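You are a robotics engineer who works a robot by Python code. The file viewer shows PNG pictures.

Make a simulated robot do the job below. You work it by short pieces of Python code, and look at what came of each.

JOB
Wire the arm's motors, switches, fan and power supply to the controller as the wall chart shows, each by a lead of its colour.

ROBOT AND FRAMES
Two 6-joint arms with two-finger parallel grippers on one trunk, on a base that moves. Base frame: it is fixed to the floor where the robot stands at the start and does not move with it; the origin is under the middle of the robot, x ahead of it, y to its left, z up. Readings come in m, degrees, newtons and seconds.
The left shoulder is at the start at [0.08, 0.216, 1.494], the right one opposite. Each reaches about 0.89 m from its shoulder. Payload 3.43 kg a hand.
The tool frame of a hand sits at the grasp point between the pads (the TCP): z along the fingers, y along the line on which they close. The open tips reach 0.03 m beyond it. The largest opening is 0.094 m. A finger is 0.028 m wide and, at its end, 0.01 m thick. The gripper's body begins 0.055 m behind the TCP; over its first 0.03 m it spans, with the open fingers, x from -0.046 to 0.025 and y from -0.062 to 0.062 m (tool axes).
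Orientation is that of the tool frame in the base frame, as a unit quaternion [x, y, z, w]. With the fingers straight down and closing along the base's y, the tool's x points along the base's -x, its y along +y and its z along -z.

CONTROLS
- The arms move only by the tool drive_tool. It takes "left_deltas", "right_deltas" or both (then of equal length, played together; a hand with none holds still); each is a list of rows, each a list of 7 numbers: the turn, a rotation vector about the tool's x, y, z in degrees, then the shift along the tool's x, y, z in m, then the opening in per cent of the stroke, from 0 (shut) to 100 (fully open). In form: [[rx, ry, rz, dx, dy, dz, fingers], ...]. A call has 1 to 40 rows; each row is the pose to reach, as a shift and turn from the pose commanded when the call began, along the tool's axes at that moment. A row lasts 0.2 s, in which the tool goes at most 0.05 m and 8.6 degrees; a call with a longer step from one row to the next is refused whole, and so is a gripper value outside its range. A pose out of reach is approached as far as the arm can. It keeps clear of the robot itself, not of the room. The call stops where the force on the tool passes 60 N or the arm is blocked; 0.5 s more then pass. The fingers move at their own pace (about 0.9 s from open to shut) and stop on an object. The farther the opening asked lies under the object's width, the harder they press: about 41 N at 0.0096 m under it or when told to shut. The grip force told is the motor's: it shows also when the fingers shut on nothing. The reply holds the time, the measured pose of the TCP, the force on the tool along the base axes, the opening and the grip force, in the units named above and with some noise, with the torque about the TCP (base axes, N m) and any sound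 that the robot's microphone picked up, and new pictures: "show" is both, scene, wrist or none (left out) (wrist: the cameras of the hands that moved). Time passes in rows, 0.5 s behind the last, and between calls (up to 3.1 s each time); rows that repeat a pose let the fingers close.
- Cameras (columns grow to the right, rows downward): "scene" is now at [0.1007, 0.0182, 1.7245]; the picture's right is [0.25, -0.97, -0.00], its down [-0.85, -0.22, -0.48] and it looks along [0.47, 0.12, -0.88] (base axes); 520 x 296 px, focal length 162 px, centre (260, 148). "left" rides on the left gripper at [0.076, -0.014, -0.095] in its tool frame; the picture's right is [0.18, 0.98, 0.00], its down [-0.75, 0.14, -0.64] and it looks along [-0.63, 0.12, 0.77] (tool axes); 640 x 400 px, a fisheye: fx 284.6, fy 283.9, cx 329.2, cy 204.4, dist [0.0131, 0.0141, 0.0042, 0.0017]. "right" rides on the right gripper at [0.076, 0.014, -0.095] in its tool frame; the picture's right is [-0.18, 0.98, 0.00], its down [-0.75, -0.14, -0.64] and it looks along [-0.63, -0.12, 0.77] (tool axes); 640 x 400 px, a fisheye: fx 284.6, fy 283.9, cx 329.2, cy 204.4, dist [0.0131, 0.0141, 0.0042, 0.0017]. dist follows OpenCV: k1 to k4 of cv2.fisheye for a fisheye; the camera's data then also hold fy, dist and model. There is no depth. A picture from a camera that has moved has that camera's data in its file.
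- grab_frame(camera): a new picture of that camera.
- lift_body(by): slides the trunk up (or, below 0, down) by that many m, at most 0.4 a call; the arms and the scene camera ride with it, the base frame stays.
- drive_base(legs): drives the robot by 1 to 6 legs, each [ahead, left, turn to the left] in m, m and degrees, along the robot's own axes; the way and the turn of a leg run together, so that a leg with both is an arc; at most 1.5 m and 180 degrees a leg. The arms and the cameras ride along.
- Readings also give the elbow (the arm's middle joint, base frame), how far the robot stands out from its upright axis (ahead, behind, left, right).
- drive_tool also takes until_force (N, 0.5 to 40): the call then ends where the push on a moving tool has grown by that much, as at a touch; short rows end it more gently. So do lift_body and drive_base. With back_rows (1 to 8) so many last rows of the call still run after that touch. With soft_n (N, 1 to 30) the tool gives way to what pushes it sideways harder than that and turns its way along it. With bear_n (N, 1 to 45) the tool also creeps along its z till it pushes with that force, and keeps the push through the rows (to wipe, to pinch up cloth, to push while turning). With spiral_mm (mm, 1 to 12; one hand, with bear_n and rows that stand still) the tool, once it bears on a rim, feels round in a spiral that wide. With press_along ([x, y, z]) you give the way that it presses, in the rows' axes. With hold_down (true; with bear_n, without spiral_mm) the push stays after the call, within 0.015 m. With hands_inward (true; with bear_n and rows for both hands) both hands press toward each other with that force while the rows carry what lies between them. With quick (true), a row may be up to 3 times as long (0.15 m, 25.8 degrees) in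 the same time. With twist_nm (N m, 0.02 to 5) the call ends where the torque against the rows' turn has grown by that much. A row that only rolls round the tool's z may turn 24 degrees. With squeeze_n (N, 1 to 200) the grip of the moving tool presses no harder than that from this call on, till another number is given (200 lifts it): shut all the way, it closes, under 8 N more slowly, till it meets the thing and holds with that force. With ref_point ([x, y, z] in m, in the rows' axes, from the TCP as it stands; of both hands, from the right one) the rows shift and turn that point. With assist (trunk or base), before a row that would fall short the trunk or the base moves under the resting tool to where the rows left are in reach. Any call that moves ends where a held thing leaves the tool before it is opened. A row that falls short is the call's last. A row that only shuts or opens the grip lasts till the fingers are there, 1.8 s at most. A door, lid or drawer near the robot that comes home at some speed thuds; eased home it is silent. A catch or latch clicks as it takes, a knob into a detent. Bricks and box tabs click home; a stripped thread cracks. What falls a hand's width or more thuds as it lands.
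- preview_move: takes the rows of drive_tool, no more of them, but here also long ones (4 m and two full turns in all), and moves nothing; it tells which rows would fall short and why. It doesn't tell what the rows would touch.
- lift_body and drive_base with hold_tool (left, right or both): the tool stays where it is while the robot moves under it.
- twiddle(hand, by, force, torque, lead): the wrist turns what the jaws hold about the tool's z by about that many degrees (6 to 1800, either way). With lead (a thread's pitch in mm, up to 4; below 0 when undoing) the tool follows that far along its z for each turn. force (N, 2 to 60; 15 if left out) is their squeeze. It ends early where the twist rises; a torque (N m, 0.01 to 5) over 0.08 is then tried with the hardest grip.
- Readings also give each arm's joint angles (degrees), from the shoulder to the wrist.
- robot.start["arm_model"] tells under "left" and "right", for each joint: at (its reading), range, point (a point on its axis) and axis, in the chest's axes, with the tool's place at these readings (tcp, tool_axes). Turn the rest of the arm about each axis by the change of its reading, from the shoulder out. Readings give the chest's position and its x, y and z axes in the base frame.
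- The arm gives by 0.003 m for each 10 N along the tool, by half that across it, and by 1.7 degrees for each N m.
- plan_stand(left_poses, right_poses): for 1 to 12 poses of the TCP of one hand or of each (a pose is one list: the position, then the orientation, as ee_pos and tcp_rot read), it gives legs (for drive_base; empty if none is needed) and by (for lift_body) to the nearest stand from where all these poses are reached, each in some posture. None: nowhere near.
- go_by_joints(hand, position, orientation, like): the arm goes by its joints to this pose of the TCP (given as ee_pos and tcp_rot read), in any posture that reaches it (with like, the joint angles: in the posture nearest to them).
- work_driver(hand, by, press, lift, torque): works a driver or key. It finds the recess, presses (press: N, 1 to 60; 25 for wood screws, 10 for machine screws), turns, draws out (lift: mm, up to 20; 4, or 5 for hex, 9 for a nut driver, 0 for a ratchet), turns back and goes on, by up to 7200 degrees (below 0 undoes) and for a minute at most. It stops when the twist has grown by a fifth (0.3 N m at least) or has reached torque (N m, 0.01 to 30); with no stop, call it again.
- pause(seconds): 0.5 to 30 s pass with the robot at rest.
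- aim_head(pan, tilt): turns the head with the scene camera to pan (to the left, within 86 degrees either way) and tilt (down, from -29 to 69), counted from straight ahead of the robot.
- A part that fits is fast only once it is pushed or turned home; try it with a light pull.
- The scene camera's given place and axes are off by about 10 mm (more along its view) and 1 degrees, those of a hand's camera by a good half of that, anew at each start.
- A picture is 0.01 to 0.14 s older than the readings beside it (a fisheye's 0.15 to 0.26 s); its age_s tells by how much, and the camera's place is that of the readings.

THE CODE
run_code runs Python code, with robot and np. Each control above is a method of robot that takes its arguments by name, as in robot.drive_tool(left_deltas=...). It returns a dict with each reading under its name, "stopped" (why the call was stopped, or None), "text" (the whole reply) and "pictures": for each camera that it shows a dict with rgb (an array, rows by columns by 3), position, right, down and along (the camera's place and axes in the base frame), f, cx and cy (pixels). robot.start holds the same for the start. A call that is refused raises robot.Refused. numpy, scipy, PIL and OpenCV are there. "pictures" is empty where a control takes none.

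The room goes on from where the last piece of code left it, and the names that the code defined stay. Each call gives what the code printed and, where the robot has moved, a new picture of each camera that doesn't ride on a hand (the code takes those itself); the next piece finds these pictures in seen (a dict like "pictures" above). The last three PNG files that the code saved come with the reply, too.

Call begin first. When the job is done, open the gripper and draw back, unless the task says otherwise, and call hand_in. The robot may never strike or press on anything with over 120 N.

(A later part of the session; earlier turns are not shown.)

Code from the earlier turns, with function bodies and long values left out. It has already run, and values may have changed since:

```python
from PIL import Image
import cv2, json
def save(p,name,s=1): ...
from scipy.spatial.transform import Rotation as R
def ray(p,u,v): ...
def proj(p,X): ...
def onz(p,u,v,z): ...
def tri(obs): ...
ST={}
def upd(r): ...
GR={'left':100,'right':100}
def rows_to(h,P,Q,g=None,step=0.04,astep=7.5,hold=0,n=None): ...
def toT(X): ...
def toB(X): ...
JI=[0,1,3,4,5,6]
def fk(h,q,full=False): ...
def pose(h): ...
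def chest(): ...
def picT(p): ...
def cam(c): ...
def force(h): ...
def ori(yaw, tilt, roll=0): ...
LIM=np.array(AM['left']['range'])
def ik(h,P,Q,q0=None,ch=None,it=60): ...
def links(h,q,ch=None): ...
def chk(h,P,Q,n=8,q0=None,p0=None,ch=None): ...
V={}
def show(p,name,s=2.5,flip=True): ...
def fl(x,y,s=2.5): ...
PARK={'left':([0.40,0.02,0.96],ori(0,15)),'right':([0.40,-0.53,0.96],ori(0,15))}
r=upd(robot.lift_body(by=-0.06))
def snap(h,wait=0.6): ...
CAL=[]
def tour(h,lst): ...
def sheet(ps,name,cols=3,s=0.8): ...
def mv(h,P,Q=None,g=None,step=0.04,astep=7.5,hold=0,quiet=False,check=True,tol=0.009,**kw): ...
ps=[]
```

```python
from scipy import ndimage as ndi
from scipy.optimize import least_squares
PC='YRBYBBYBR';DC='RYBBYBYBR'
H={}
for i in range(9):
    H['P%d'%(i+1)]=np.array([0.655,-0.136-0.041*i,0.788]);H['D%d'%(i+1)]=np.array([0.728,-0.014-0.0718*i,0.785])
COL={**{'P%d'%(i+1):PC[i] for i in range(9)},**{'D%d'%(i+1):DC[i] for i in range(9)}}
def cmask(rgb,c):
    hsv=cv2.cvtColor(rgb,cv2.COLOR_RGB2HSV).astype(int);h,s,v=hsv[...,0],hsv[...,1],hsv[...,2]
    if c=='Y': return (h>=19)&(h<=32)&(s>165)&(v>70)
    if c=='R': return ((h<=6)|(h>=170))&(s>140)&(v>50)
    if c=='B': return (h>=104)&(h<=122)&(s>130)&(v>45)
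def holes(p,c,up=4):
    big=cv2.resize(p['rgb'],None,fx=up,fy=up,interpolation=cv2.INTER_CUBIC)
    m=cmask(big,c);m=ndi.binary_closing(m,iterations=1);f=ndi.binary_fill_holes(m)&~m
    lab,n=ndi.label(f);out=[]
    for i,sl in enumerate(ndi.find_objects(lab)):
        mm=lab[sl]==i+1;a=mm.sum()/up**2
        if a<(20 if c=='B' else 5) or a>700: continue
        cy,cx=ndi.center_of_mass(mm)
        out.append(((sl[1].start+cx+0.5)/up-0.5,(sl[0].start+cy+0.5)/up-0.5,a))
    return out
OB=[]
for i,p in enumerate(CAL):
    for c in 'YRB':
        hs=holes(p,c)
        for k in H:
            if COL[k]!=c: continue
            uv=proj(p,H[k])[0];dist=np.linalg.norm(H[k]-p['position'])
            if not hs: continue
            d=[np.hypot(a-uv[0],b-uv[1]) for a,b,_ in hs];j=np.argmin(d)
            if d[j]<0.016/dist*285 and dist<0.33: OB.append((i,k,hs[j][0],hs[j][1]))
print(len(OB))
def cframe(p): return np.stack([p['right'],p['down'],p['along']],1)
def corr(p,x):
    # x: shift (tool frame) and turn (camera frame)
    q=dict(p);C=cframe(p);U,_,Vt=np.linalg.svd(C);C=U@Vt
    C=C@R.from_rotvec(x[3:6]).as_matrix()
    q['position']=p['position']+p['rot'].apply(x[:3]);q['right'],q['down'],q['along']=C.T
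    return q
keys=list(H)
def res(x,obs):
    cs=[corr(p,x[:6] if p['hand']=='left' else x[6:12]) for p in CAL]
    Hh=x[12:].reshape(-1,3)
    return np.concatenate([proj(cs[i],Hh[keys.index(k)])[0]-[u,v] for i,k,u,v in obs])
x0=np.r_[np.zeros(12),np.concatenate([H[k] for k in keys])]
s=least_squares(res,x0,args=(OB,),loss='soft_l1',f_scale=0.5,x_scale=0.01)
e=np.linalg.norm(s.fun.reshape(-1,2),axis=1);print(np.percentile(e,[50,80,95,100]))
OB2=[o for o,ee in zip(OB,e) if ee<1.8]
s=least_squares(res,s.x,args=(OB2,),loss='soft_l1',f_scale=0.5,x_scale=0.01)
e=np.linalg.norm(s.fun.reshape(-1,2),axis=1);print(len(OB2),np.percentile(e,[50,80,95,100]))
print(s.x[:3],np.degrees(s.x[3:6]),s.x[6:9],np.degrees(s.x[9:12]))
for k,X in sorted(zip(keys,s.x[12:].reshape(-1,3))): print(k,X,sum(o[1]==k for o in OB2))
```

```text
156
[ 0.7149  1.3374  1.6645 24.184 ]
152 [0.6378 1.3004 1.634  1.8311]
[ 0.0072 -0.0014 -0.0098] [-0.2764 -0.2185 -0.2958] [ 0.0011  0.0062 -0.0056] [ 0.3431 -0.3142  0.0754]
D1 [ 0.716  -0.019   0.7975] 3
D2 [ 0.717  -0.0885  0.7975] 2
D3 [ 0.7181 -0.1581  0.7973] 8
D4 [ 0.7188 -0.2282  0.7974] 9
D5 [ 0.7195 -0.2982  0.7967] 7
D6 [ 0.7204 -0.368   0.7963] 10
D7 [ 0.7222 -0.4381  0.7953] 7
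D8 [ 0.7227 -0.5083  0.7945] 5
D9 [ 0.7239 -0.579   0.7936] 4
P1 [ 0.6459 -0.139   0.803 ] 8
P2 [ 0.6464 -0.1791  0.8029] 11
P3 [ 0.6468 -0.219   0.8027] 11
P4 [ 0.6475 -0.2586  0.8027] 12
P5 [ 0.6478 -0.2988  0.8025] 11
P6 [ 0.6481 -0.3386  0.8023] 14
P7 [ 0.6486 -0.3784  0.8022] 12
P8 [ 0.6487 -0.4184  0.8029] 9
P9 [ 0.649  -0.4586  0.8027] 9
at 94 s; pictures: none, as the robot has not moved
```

```python
def corr(p,x):
    q=dict(p);C=cframe(p);U,_,Vt=np.linalg.svd(C);C=U@Vt
    C=C@R.from_rotvec(x[3:6]).as_matrix()
    q['position']=p['position']+p['rot'].apply(x[:3]);q['right'],q['down'],q['along']=C.T
    if len(x)>6:
        q['f']=p['f']*(1+x[6]);q['fy']=p['fy']*(1+x[6]);q['cx']=p['cx']+100*x[7];q['cy']=p['cy']+100*x[8]
        q['dist']=np.array(p['dist'])+[x[9],0,0,0]
    return q
def fit(nI,pv=0,obs=OB2):
    n=6+nI
    def res(x):
        cs=[corr(p,x[:n] if p['hand']=='left' else x[n:2*n]) for p in CAL]
        Hh=x[2*n:2*n+54].reshape(-1,3)
        ex=[]
        if pv:
            d=x[2*n+54:].reshape(-1,6);cs=[corr(c,dd) for c,dd in zip(cs,d)]
            ex=[(d/[pv,pv,pv,pv*3,pv*3,pv*3]*0.25).ravel()]
        return np.concatenate([proj(cs[i],Hh[keys.index(k)])[0]-[u,v] for i,k,u,v in obs]+ex)
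    x0=np.r_[s.x[:6],np.zeros(nI),s.x[6:12],np.zeros(nI),s.x[12:],np.zeros(6*len(CAL) if pv else 0)]
    t=least_squares(res,x0,loss='soft_l1',f_scale=0.5,x_scale=0.01,max_nfev=25)
    e=np.linalg.norm(t.fun[:2*len(obs)].reshape(-1,2),axis=1);print('res',np.percentile(e,[50,80,95,100]))
    print(t.x[:n],t.x[n:2*n])
    Hh=t.x[2*n:2*n+54].reshape(-1,3)
    print(Hh[[0,8,16,1,9,17]])
    return t
t1=fit(4)
f=t1.fun.reshape(-1,2)
for i in range(len(CAL)):
    ii=[j for j,o in enumerate(OB2) if o[0]==i];print(i,len(ii),f[ii].mean(0).round(2),f[ii].std(0).round(2))
t2=fit(0,0.001)
print((t2.x[66:].reshape(-1,6)*1000).round(1))
```

```text
res [0.6165 1.2725 1.6228 1.8886]
[ 0.0069 -0.0012 -0.0113 -0.0131 -0.0219 -0.0084  0.0033 -0.0514  0.037
  0.0035] [ 0.0027  0.0063 -0.0083  0.0099  0.0026  0.0016  0.0135  0.02   -0.0045
 -0.0014]
[[ 0.6458 -0.1391  0.8031]
 [ 0.6478 -0.2987  0.8024]
 [ 0.6493 -0.4586  0.8021]
 [ 0.7163 -0.019   0.7963]
 [ 0.7195 -0.2983  0.7965]
 [ 0.7249 -0.5793  0.7921]]
0 7 [-0.33  0.11] [0.3  0.12]
1 9 [-0.5   0.81] [0.44 0.41]
2 5 [ 0.82 -0.32] [0.19 0.54]
3 8 [ 0.58 -0.69] [0.26 0.32]
4 5 [-0.16  0.17] [0.16 0.15]
5 3 [-0.37 -0.66] [0.11 0.42]
6 6 [-0.32 -0.14] [0.17 0.26]
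7 12 [ 0.37 -0.23] [0.2  0.33]
8 7 [-0.17  0.23] [0.2  0.24]
9 7 [-0.03  0.17] [0.07 0.17]
10 8 [ 0.1  -0.12] [0.15 0.17]
11 10 [-0.34  1.33] [0.25 0.32]
12 4 [0.22 1.1 ] [0.27 0.13]
13 7 [0.49 1.43] [0.16 0.32]
14 6 [ 0.66 -0.04] [0.47 0.57]
15 6 [-0.36 -0.5 ] [0.15 0.36]
16 6 [-0.02 -0.62] [0.3  0.26]
17 5 [-0.   -0.23] [0.11 0.15]
18 10 [-1.15 -0.28] [0.45 0.24]
19 5 [-0.02  0.63] [0.12 0.24]
20 7 [ 0.68 -1.03] [0.19 0.23]
21 9 [ 0.02 -0.07] [0.19 0.1 ]
res [0.0734 0.1129 0.1777 0.3329]
[ 0.0067 -0.0015 -0.0099 -0.0018 -0.0038 -0.0033] [ 0.001   0.0061 -0.005   0.0043 -0.0045 -0.001 ]
[[ 0.6459 -0.1392  0.8026]
 [ 0.6475 -0.299   0.8023]
 [ 0.6491 -0.4584  0.8027]
 [ 0.7161 -0.0189  0.7971]
 [ 0.7193 -0.2983  0.7965]
 [ 0.722  -0.5768  0.7968]]
[[-0.1 -0.5 -0.2 -1.   0.9  0.2]
 [-0.6 -0.3  0.1 -1.7 -1.2 -0. ]
 [ 0.2  0.5  0.2  0.8  0.8  1.1]
 [ 0.2  0.5  0.7  0.8  0.2 -0.2]
 [ 0.1 -0.1 -0.5 -0.9  0.3 -1.4]
 [ 0.5 -0.4  0.4  0.6 -0.5 -0.2]
 [ 0.1 -0.3 -0.1  0.7 -0.5  0.4]
 [ 0.   0.4  0.   1.2  0.1  0.5]
 [-0.2  0.2 -0.6 -0.2 -0.1 -0.7]
 [-0.1 -0.1 -0.  -0.4  0.   0.5]
 [-0.3  0.5  0.1 -0.3 -0.6 -1.6]
 [-0.2 -0.5 -0.5 -1.7 -0.9  0.4]
 [-0.6  0.   0.1 -1.3 -0.1 -0.8]
 [-0.8  0.  -0.1 -2.   1.1  0.3]
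 [-0.1  0.7 -0.4 -0.   0.9  1.7]
 [ 0.6  0.   0.2  0.6 -0.3 -0.6]
 [ 0.8  0.3  0.   1.   0.3 -0.4]
 [-0.3 -0.3  0.8  1.7 -0.1  1. ]
 [ 0.  -0.9  0.6  0.8 -1.3 -0.8]
 [-0.1 -0.1 -0.6 -0.5 -0.3  0.1]
 [ 0.6  0.5  0.   1.7  0.3  0.2]
 [ 0.3 -0.2 -0.2 -0.1  0.9  0.6]]
at 94 s; pictures: none, as the robot has not moved
```

```python
MX={'left':t2.x[:6].copy(),'right':t2.x[6:12].copy()}
Hh=t2.x[12:66].reshape(-1,3);Hm={k:Hh[i] for i,k in enumerate(keys)}
for k in sorted(Hm): print(k,Hm[k])
for row in 'PD':
    A=np.array([Hm[row+str(i)] for i in range(1,10)]);ii=np.arange(9)
    co=np.polyfit(ii,A,1);print(co)
    for i in range(9):
        H[row+str(i+1)]=co[0]*i+co[1];H[row+str(i+1)][2]=A[:,2].mean()
CC=[corr(corr(p,MX[p['hand']]),d) for p,d in zip(CAL,t2.x[66:].reshape(-1,6))]
def cam(c):
    r=robot.grab_frame(camera=c); upd(r); p=picT(r['pictures'][c])
    if c!='scene':
        p['tcp'],p['rot']=pose(c); p['hand']=c; p=corr(p,MX[c])
    return p
def ortho(p,z,x0,x1,y0,y1,res=0.0005):
    # picture: up = +x, left = +y
    xs=np.arange(x1,x0,-res);ys=np.arange(y1,y0,-res)
    X,Y=np.meshgrid(xs,ys,indexing='ij')
    uv=proj(p,np.stack([X.ravel(),Y.ravel(),np.full(X.size,z)],1)).astype(np.float32).reshape(*X.shape,2)
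    return cv2.remap(p['rgb'],uv[...,0],uv[...,1],cv2.INTER_CUBIC)
def crop(p,X,w=40,s=8,flip=True,marks=()):
    u,v=proj(p,X)[0];u0=int(round(u))-w;v0=int(round(v))-w
    a=cv2.copyMakeBorder(p['rgb'],300,300,300,300,cv2.BORDER_CONSTANT)[v0+300:v0+300+2*w,u0+300:u0+300+2*w]
    a=cv2.resize(a,None,fx=s,fy=s,interpolation=cv2.INTER_CUBIC)
    for M in marks:
        m=proj(p,M)[0];cv2.circle(a,(int((m[0]-u0+.5)*s),int((m[1]-v0+.5)*s)),2,(0,255,0),-1)
    return a[::-1,::-1] if flip else a
show(CC[4],'a.png');show(CC[16],'b.png');show(CC[12],'c.png')
```

```text
D1 [ 0.7161 -0.0189  0.7971]
D2 [ 0.717  -0.0885  0.7968]
D3 [ 0.7179 -0.1585  0.7963]
D4 [ 0.7187 -0.2284  0.7962]
D5 [ 0.7193 -0.2983  0.7965]
D6 [ 0.72   -0.368   0.7964]
D7 [ 0.7208 -0.4377  0.7966]
D8 [ 0.7212 -0.5074  0.7966]
D9 [ 0.722  -0.5768  0.7968]
P1 [ 0.6459 -0.1392  0.8026]
P2 [ 0.6464 -0.1792  0.8024]
P3 [ 0.6467 -0.2191  0.8023]
P4 [ 0.6472 -0.259   0.8023]
P5 [ 0.6475 -0.299   0.8023]
P6 [ 0.648  -0.3388  0.8024]
P7 [ 0.6483 -0.3786  0.8025]
P8 [ 0.6487 -0.4186  0.8024]
P9 [ 0.6491 -0.4584  0.8027]
[[ 0.0004 -0.0399  0.    ]
 [ 0.646  -0.1393  0.8024]]
[[ 0.0007 -0.0698 -0.    ]
 [ 0.7164 -0.019   0.7967]]
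at 94 s; pictures: a.png, b.png, c.png
```

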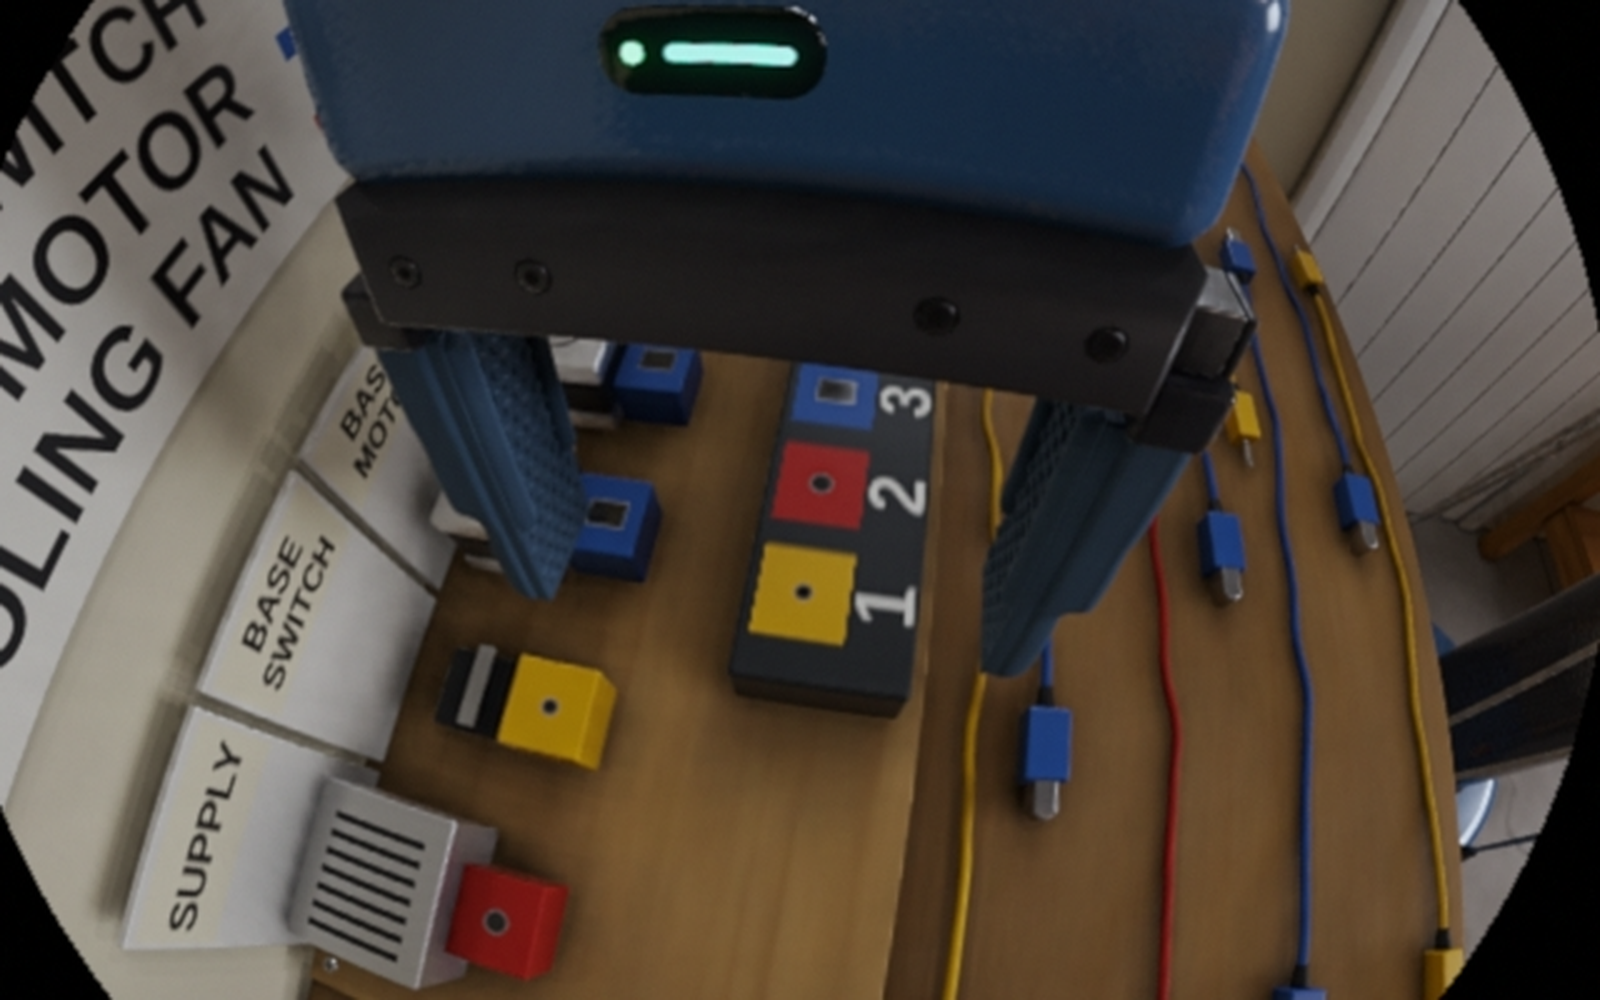

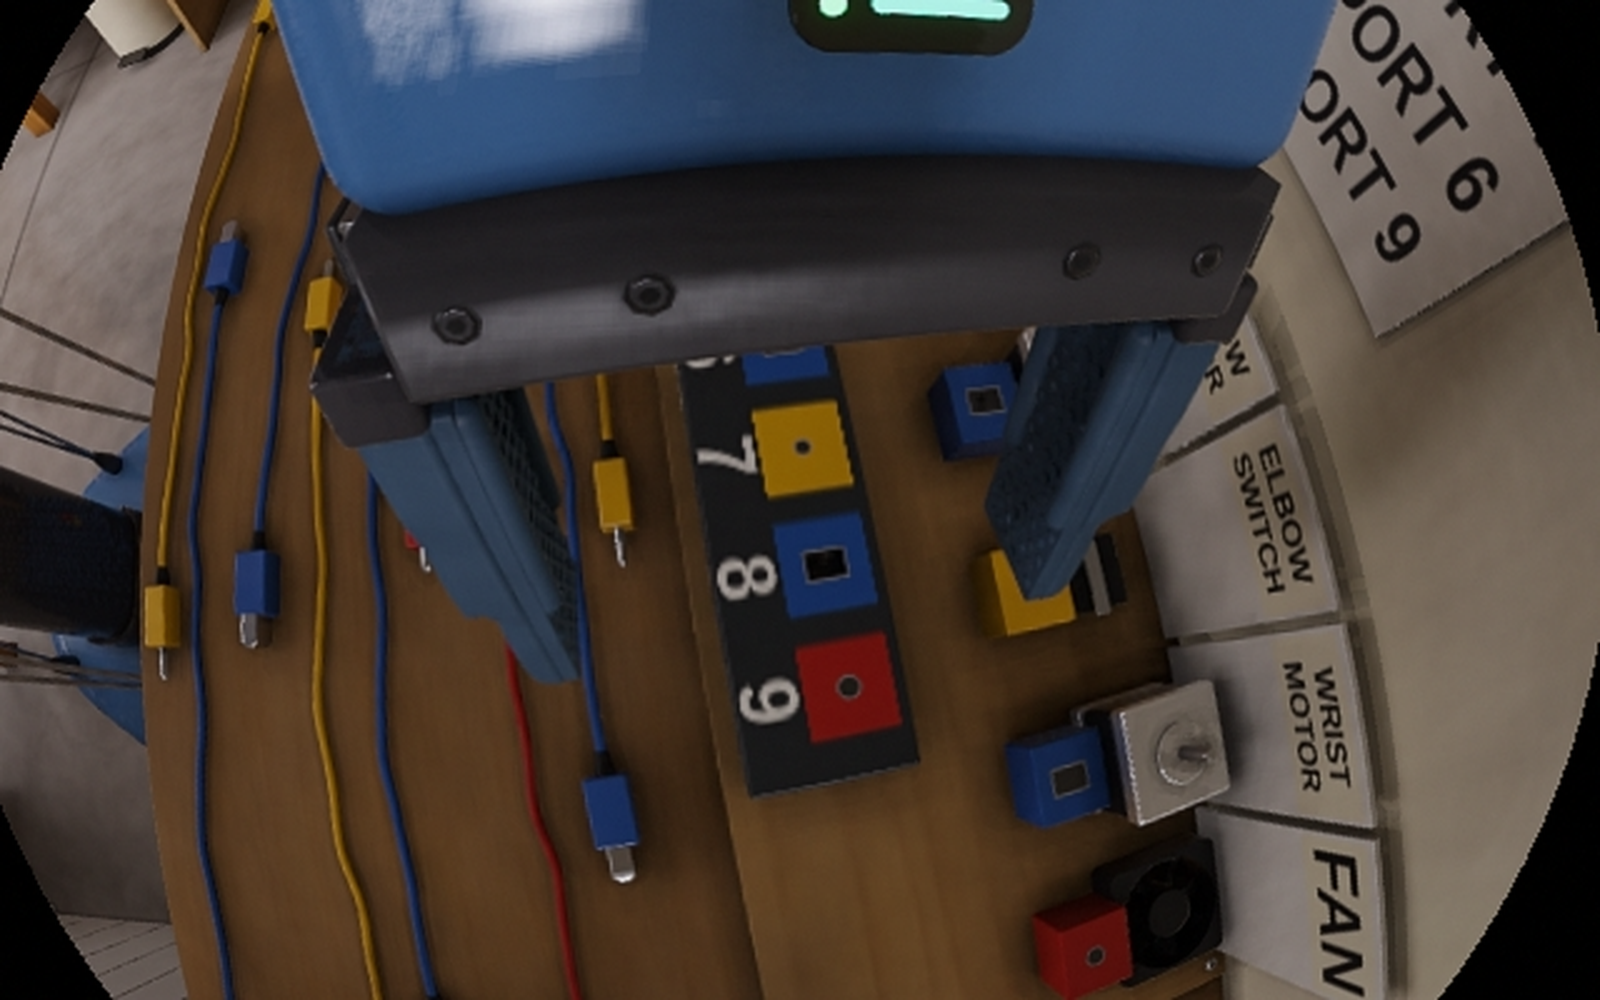

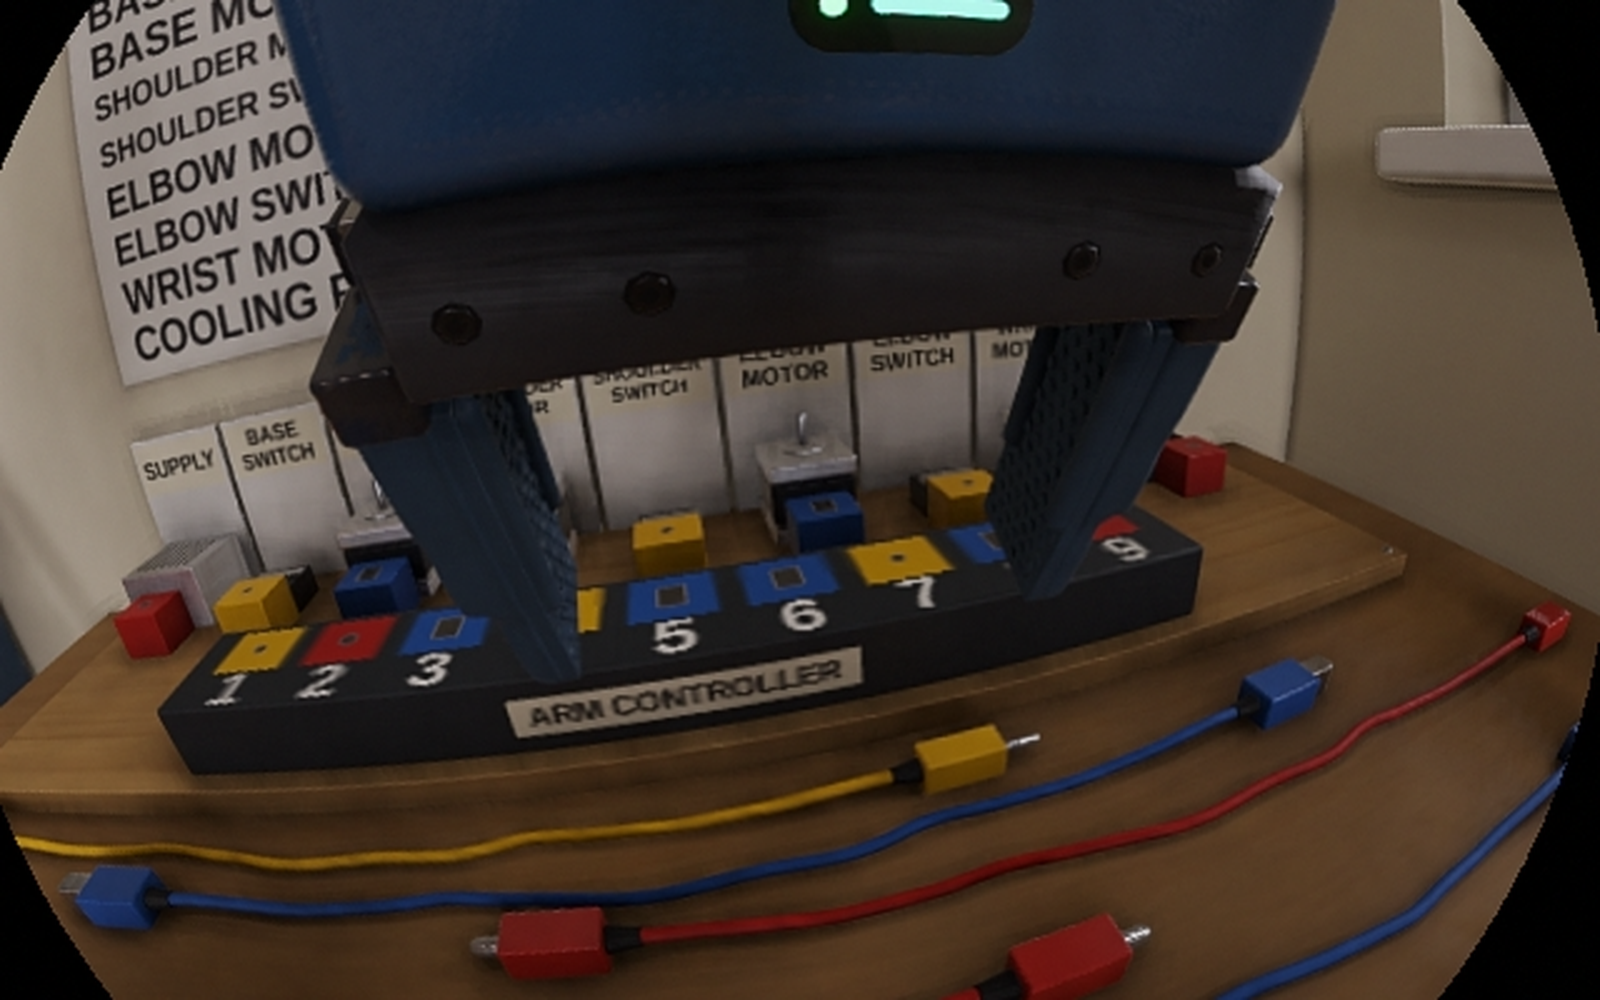

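```python
a,b=CC[16],CC[12]
for n,pa,pb in [('ytip',(622,566),(1039,738)),('ybackfar',(625,456),(915,740)),('yfrontfar',(634,526),(995,726)),('ycable',(607,441),(893,775)),('btip',(624,881),(1331,666)),('bcable',(601,751),(1238,709)),('boardcorner',None,None),('ctrlcorner',(752,796),(1201,545)),('cardtop67',(1282,400),None)]:
    if pa and pb: print(n,tri([(a,*fl(*pa)),(b,*fl(*pb))]))
print('shaft6',tri([(b,*fl(802,415)),(CC[20],*(640-(628-512)/.8-.5,400-(1190-960)/.8-.5))]))
print('card1 top left',tri([(CC[4],*fl(124,948)),(b,*fl(131,440))]),tri([(CC[4],*fl(193,706)),(b,*fl(217,423))]))
print('supply top',tri([(CC[4],*fl(415,988)),(b,*fl(124,580))]))
print('chart BL',tri([(CC[4],*fl(124,948)),(b,*fl(131,440))]))
ims=[crop(CC[16],H['P8'],25,10),crop(CC[4],H['P3'],25,10),crop(CC[19],H['P5'],25,10),crop(CC[20],H['D6'],25,10),crop(CC[16],H['D8'],25,10),crop(CC[12],H['P6'],25,10)]
Image.fromarray(np.vstack([np.hstack(ims[:3]),np.hstack(ims[3:])])).save('a.png')
```

```text
ytip (array([ 0.5811, -0.403 ,  0.7665]), [0.0003, 0.0003])
ybackfar (array([ 0.5873, -0.3637,  0.7731]), [0.0001, 0.0001])
yfrontfar (array([ 0.5875, -0.3899,  0.7707]), [0.0001, 0.0001])
ycable (array([ 0.5806, -0.3547,  0.7675]), [0.0001, 0.0001])
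btip (array([ 0.5641, -0.5172,  0.77  ]), [0.0001, 0.0001])
bcable (array([ 0.5638, -0.4692,  0.7684]), [0.0003, 0.0003])
ctrlcorner (array([ 0.6138, -0.4867,  0.8023]), [0.0003, 0.0003])
shaft6 (array([ 0.7477, -0.368 ,  0.8313]), [0.0013, 0.0013])
card1 top left (array([0.7817, 0.0123, 0.8707]), [0.001, 0.001]) (array([ 0.7867, -0.051 ,  0.868 ]), [0.0008, 0.0008])
supply top (array([0.7332, 0.0075, 0.8051]), [0.0004, 0.0004])
chart BL (array([0.7817, 0.0123, 0.8707]), [0.001, 0.001])
at 94 s; pictures: a.png
```

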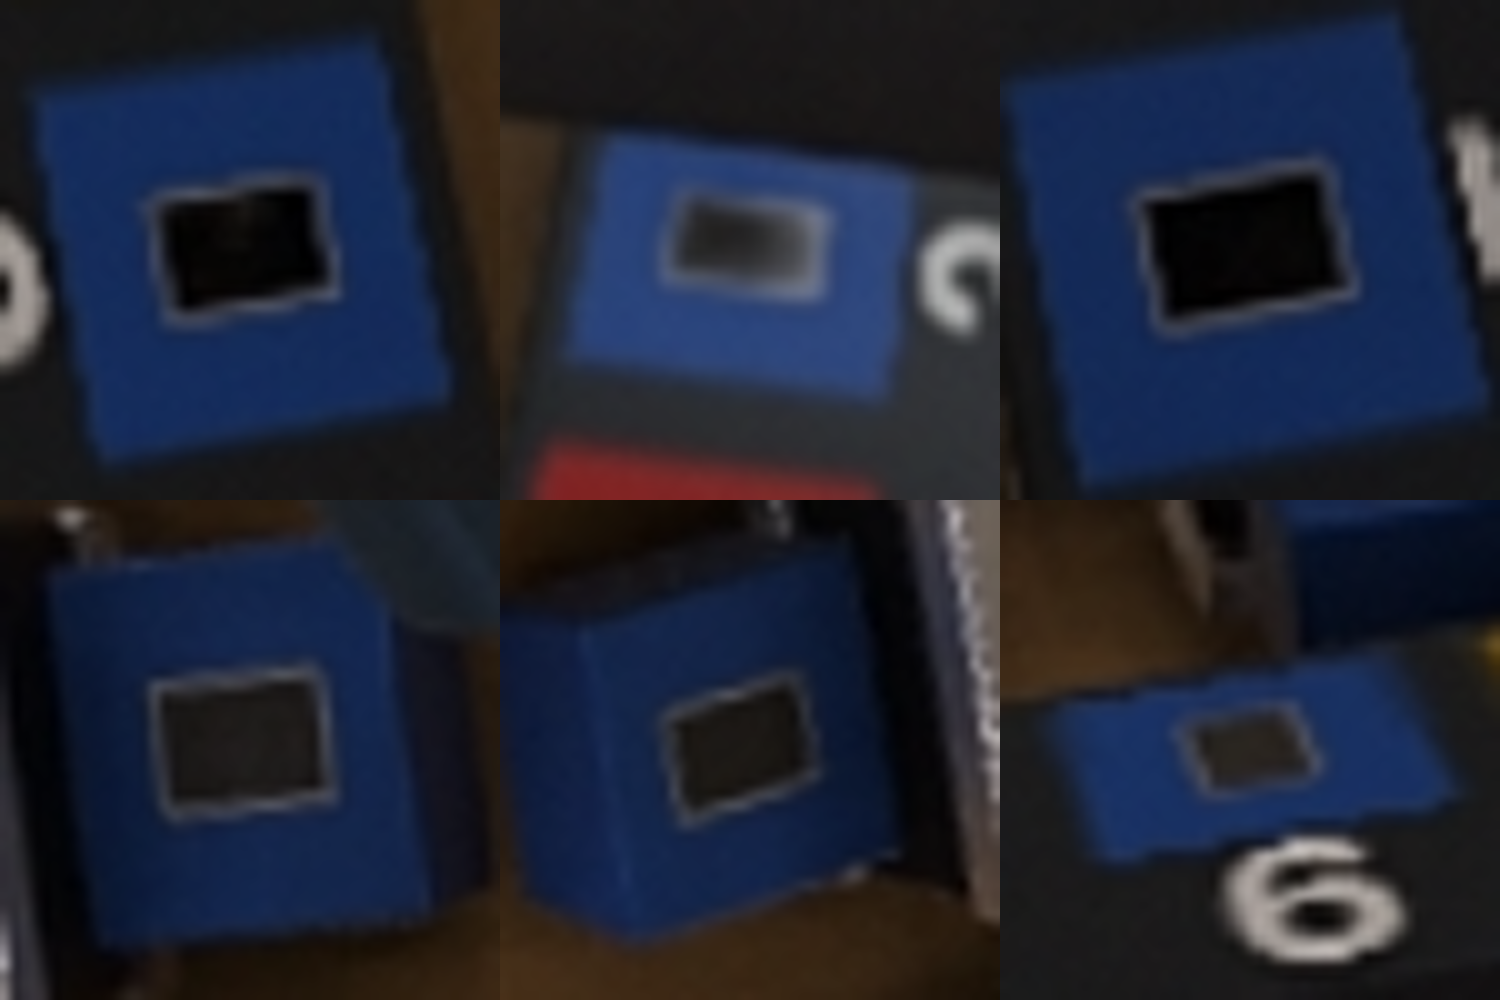

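```python
ZT=0.761
print(chk('right',[0.564,-0.48,0.83],ori(90,-45)))
mv('right',[0.52,-0.48,0.90],ori(60,-20))
mv('right',[0.564,-0.475,0.83],ori(90,-45))
p=snap('right');show(p,'a.png');V['b1']=p
print(ST['right_joint angles'],ST['stands out'])
pl=snap('left');show(pl,'b.png')
Image.fromarray(np.hstack([crop(p,[0.564,-0.497,0.769],60,7),crop(p,[0.581,-0.38,0.767],60,7)])).save('c.png')
```

```text
(array([-13.9965,  34.6832,   0.    ,  43.5266, -43.3182, -91.3508,
       -71.7867]), 0.00010087228042407177, 0.1869310463761309)
Traceback (most recent call last):
  File "code17", line 4, in <module>
    mv('right',[0.52,-0.48,0.90],ori(60,-20))
    ~~^^^^^^^^^^^^^^^^^^^^^^^^^^^^^^^^^^^^^^^
  File "code12", line 7, in mv
    if e>0.002 or m<0.5: raise RuntimeError(f'{h} unreachable {qq.round(0)} e={e:.4f} margin={m:.1f}')
                         ^^^^^^^^^^^^^^^^^^^^^^^^^^^^^^^^^^^^^^^^^^^^^^^^^^^^^^^^^^^^^^^^^^^^^^^^^^^^^
RuntimeError: right unreachable [  -5.   28.    0.   77.  -18. -115.  -61.] e=0.0000 margin=-3.7
at 94 s; pictures: none, as the robot has not moved
```

```python
def mkch(bx,by,zs): return np.array([bx,by,zs]),np.eye(3)
def ikbest(h,P,Q,ch):
    best=None
    for q6 in(-90,0,90):
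        q,e,m=ik(h,P,Q,[0,30,0,70,0,-80,q6],ch,it=40)
        for j in(4,6): q[j]=(q[j]+180)%360-180
        m=min(min(q[j]-LIM[j,0],LIM[j,1]-q[j]) for j in JI)
        sc=m if e<1e-3 else -100*e-50
        if best is None or sc>best[0]: best=(sc,q)
        if sc>0: break
    return best
tests={'pickR near':([0.37,-0.45,0.785],ori(90,-45)),'pickR far':([0.58,-0.37,0.785],ori(90,-45)),'pickL far':([0.56,-0.25,0.785],ori(-90,-45)),'hoverR':([0.45,-0.45,0.90],ori(90,-45)),
'D4 leanR':([0.72,-0.24,0.83],ori(90,40)),'D8 leanR':([0.72,-0.52,0.83],ori(90,40)),'D8 leanL':([0.72,-0.5,0.83],ori(-90,40)),'P front':([0.635,-0.3,0.83],ori(0,40)),'D front':([0.71,-0.3,0.83],ori(0,40)),'P leanR':([0.65,-0.31,0.83],ori(90,40))}
print(list(tests))
for bx in(-0.04,0.04,0.10,0.16):
  for zs in(1.25,1.33,1.41,1.49):
    print(bx,zs,[int(ikbest('right',P,Q,mkch(bx,-0.25,zs))[0]) for P,Q in tests.values()])
a,b=CC[16],CC[14]
show(CC[14],'a.png');show(CC[15],'b.png')
```

```text
['pickR near', 'pickR far', 'pickL far', 'hoverR', 'D4 leanR', 'D8 leanR', 'D8 leanL', 'P front', 'D front', 'P leanR']
-0.04 1.25 [-3, 16, 28, -10, -55, -57, -55, 46, 55, 28]
-0.04 1.33 [7, -53, 40, -1, -57, -59, -58, 59, 41, -51]
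-0.04 1.41 [19, -57, -52, 8, -62, -63, -61, 47, -52, -56]
-0.04 1.49 [33, -62, -58, 19, -67, -67, -66, -54, -58, -60]
0.04 1.25 [-8, 3, 23, -15, 31, 20, 20, 40, 45, 17]
0.04 1.33 [2, 16, 34, -7, -51, -53, -51, 53, 59, 28]
0.04 1.41 [13, -52, 43, 2, -55, -57, -55, 67, 49, 24]
0.04 1.49 [27, -57, -53, 13, -60, -61, -60, 44, -54, -54]
0.1 1.25 [-12, -3, 22, -20, 23, 7, 10, 36, 41, 12]
0.1 1.33 [-1, 8, 33, -11, 35, 21, 22, 48, 54, 23]
0.1 1.41 [10, 24, 44, -1, -50, -52, -51, 63, 66, 35]
0.1 1.49 [23, -54, 21, 9, -56, -57, -55, 60, 39, -50]
0.16 1.25 [-17, -8, 23, -24, 19, 0, 4, 27, 37, 10]
0.16 1.33 [-5, 2, 33, -15, 29, 11, 15, 39, 50, 20]
0.16 1.41 [6, 16, 44, -4, 42, 26, 28, 54, 64, 32]
0.16 1.49 [19, -51, 47, 6, -51, -53, -52, 63, 56, 45]
at 94 s; pictures: a.png, b.png
```

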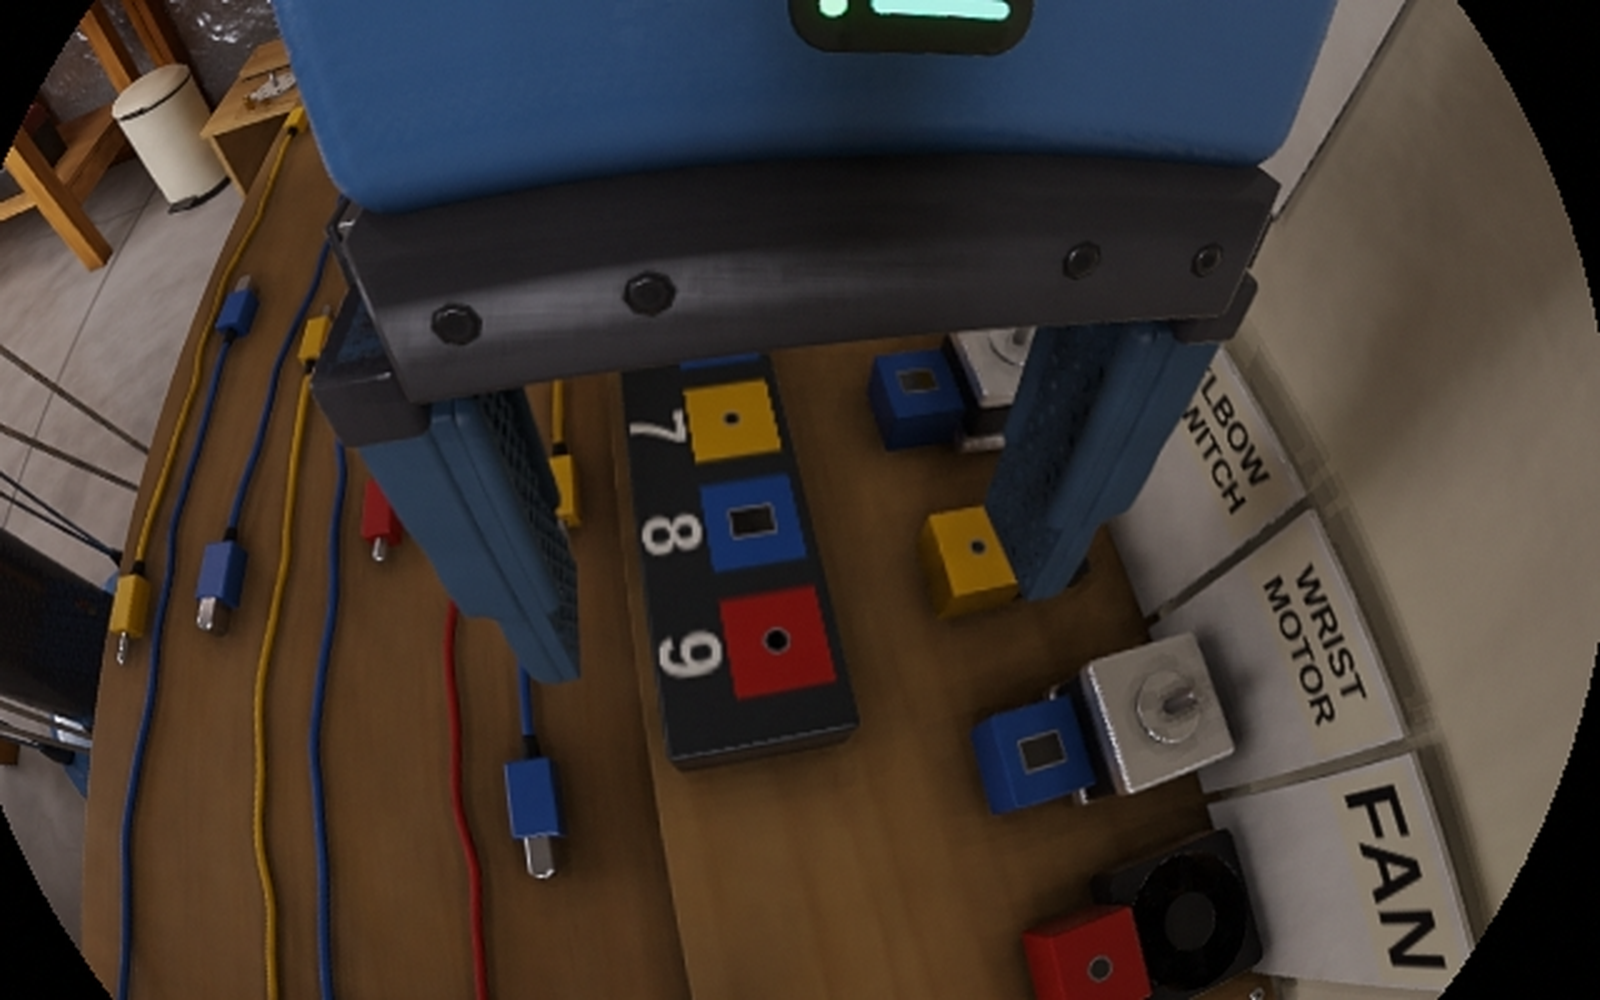

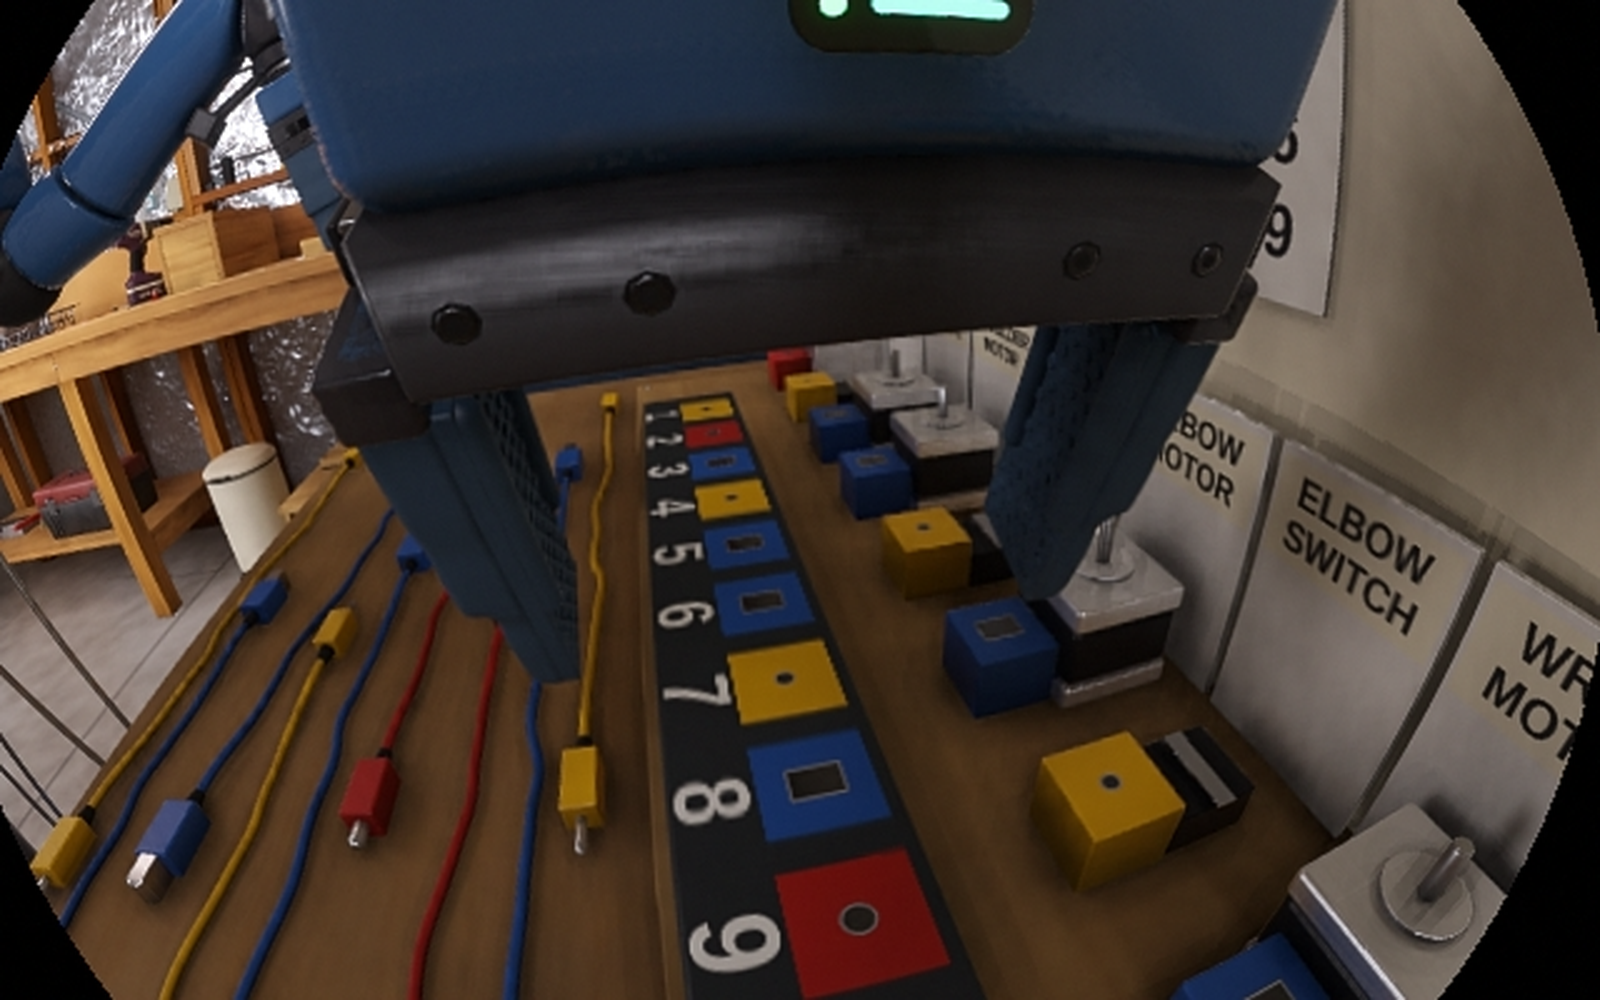

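```python
a,b,c=CC[14],CC[15],CC[16]
print('motor8 FL',tri([(a,*fl(1085,665)),(b,*fl(1295,872)),(c,*fl(1112,709))]))
print('motor8 BL',tri([(a,*fl(1193,633)),(b,*fl(1413,803)),(c,*fl(1213,681))]))
print('motor8 FR',tri([(a,*fl(1124,794)),(c,*fl(1146,824))]))
print('shaft8',tri([(a,*fl(1185,700)),(b,*fl(1464,846)),(c,*fl(1197,750))]))
print('card78',tri([(a,*fl(1311,510)),(b,*fl(1502,561)),(c,*fl(1344,624))]))
print('card78 bottom',tri([(a,*fl(1150,622)),(b,*fl(1345,835)),(c,*fl(1170,642))]))
print('chart BR',tri([(b,*fl(1327,316)),(c,*fl(1379,336))]))
print('blue top corners',[tri([(a,*fl(*p)),(c,*fl(*q))]) for p,q in [((504,764),(587,781)),((549,757),(626,774)),((559,833),(637,840)),((512,840),(599,850))]])
print('table surface edge', tri([(CC[12],*fl(1405,553)),(CC[10],640-373/.8-.5,400-204/.8-.5)]))
r=upd(robot.lift_body(by=0.03))
mv('left',[0.46,-0.05,0.97],ori(0,20));mv('right',[0.46,-0.50,0.97],ori(0,20))
r=upd(robot.drive_base(legs=[[0.10,-0.02,0]],hold_tool='both'));print(r['stopped'],chest()[0],pose('left')[0],pose('right')[0],ST['stands out'])
```

```text
motor8 FL (array([ 0.7372, -0.486 ,  0.8085]), [0.0008, 0.0011, 0.0016])
motor8 BL (array([ 0.7789, -0.4866,  0.8107]), [0.0002, 0.0002, 0.0002])
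motor8 FR (array([ 0.7369, -0.5268,  0.8135]), [0.0018, 0.0018])
shaft8 (array([ 0.7555, -0.5062,  0.8285]), [0.0017, 0.0028, 0.0027])
card78 (array([ 0.7902, -0.4744,  0.868 ]), [0.0002, 0.0003, 0.0002])
card78 bottom (array([ 0.7884, -0.4719,  0.7762]), [0.0005, 0.0005, 0.0004])
chart BR (array([ 0.8076, -0.3966,  0.9002]), [0.0004, 0.0004])
blue top corners [(array([ 0.5577, -0.4788,  0.7745]), [0.0008, 0.0008]), (array([ 0.5721, -0.4779,  0.7728]), [0.0002, 0.0002]), (array([ 0.5714, -0.5027,  0.7687]), [0.0, 0.0]), (array([ 0.5578, -0.5038,  0.7745]), [0.0006, 0.0006])]
table surface edge (array([ 0.6047, -0.6229,  0.7741]), [0.0009, 0.0009])
left stopped None at [ 0.4608 -0.05    0.9687] err 0.0015 0.22 F [-0.9  0.5 -0.4] w 0.0941
right stopped None at [ 0.4612 -0.4992  0.9699] err 0.0014 0.2 F [ 0.2 -0.1  0.6] w 0.0941
None [ 0.0596 -0.2714  1.3835] [ 0.4583 -0.0493  0.9683] [ 0.4599 -0.4994  0.9715] [0.425, 0.388, 0.358, 0.38]
at 100 s; pictures: scene
```

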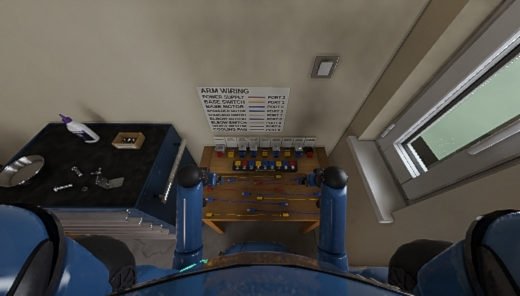

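```python
mv('left',[0.55,-0.13,0.97],ori(-90,30))
mv('right',[0.55,-0.30,0.88],ori(0,0),g=15,hold=4)
g1=snap('left');pr1=pose('right');print(pr1[0],ST['right_gripper_width'])
mv('right',[0.55,-0.29,0.88],ori(90,0))
g2=snap('left');pr2=pose('right')
g3=snap('right');show(g3,'c.png')
def toolview(p,pr,axis,off=0,res=0.00025,ext=(-0.10,0.12,-0.16,0.045)):
    # picture of the plane through the tool: columns along tool x (axis=0) or y (axis=1), rows along tool z
    a=np.arange(ext[0],ext[1],res);z=np.arange(ext[2],ext[3],res);A,Z=np.meshgrid(a,z)
    P=np.zeros((A.size,3));P[:,axis]=A.ravel();P[:,1-axis]=off;P[:,2]=Z.ravel()
    uv=proj(p,pr[0]+pr[1].apply(P)).astype(np.float32).reshape(*A.shape,2)
    im=cv2.remap(p['rgb'],uv[...,0],uv[...,1],cv2.INTER_CUBIC)
    im=np.clip(im*1.4,0,255).astype(np.uint8)
    for t in np.arange(-0.2,0.2,0.01):
        for s_ in np.arange(-0.2,0.2,0.01):
            c=(int(round((t-ext[0])/res)),int(round((s_-ext[2])/res)))
            cv2.circle(im,c,2 if abs(t)<1e-6 or abs(s_)<1e-6 else 1,(255,0,0) if abs(t)<1e-6 or abs(s_)<1e-6 else (0,255,0),-1)
    return im
Image.fromarray(np.hstack([toolview(g1,pr1,0,0.012),toolview(g2,pr2,1,-0.01)])).save('a.png')
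show(g1,'b.png')
```

```text
Traceback (most recent call last):
  File "code20", line 2, in <module>
    mv('left',[0.55,-0.13,0.97],ori(-90,30))
    ~~^^^^^^^^^^^^^^^^^^^^^^^^^^^^^^^^^^^^^^
  File "code12", line 7, in mv
    if e>0.002 or m<0.5: raise RuntimeError(f'{h} unreachable {qq.round(0)} e={e:.4f} margin={m:.1f}')
                         ^^^^^^^^^^^^^^^^^^^^^^^^^^^^^^^^^^^^^^^^^^^^^^^^^^^^^^^^^^^^^^^^^^^^^^^^^^^^^
RuntimeError: left unreachable [   4.   12.    0.  105.   33. -115.  -79.] e=0.0000 margin=0.1
at 100 s; pictures: none, as the robot has not moved
```

```python
def trunk(zs,hold='both'):
    d=zs-chest()[0][2]
    r=upd(robot.lift_body(by=float(d),hold_tool=hold) if hold else robot.lift_body(by=float(d)))
    print('trunk',r['stopped'],chest()[0],pose('left')[0],pose('right')[0])
    return r
trunk(1.46)
mv('left',[0.55,-0.13,0.97],ori(-90,30))
mv('right',[0.55,-0.30,0.88],ori(0,0),g=15,hold=4)
g1=snap('left');pr1=pose('right');print(pr1[0],ST['right_gripper_width'])
mv('right',[0.55,-0.29,0.88],ori(90,0))
g2=snap('left');pr2=pose('right')
g3=snap('right');show(g3,'c.png')
def toolview(p,pr,axis,off=0,res=0.00025,ext=(-0.10,0.12,-0.16,0.045)):
    a=np.arange(ext[0],ext[1],res);z=np.arange(ext[2],ext[3],res);A,Z=np.meshgrid(a,z)
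    P=np.zeros((A.size,3));P[:,axis]=A.ravel();P[:,1-axis]=off;P[:,2]=Z.ravel()
    uv=proj(p,pr[0]+pr[1].apply(P)).astype(np.float32).reshape(*A.shape,2)
    im=cv2.remap(p['rgb'],uv[...,0],uv[...,1],cv2.INTER_CUBIC)
    im=np.clip(im*1.4,0,255).astype(np.uint8)
    for t in np.arange(-0.2,0.2,0.01):
        for s_ in np.arange(-0.2,0.2,0.01):
            c=(int(round((t-ext[0])/res)),int(round((s_-ext[2])/res)))
            cv2.circle(im,c,2 if abs(t)<1e-6 or abs(s_)<1e-6 else 1,(255,0,0) if abs(t)<1e-6 or abs(s_)<1e-6 else (0,255,0),-1)
    return im
Image.fromarray(np.hstack([toolview(g1,pr1,0,0.012),toolview(g2,pr2,1,-0.01)])).save('a.png')
show(g1,'b.png')
```

```text
trunk None [ 0.0589 -0.2708  1.456 ] [ 0.4595 -0.0484  0.9691] [ 0.46   -0.499   0.9711]
left stopped None at [ 0.5484 -0.1318  0.97  ] err 0.0024 0.37 F [ 0.6 -0.2 -0.3] w 0.0941
right stopped None at [ 0.548  -0.3007  0.879 ] err 0.0023 0.18 F [-0.   0.4 -0.6] w 0.0145
[ 0.5478 -0.301   0.8791] 0.0145
right stopped None at [ 0.5515 -0.2898  0.8793] err 0.0016 0.19 F [ 0.4 -0.2  0.7] w 0.0145
at 112 s; pictures: scene, c.png, a.png, b.png
```

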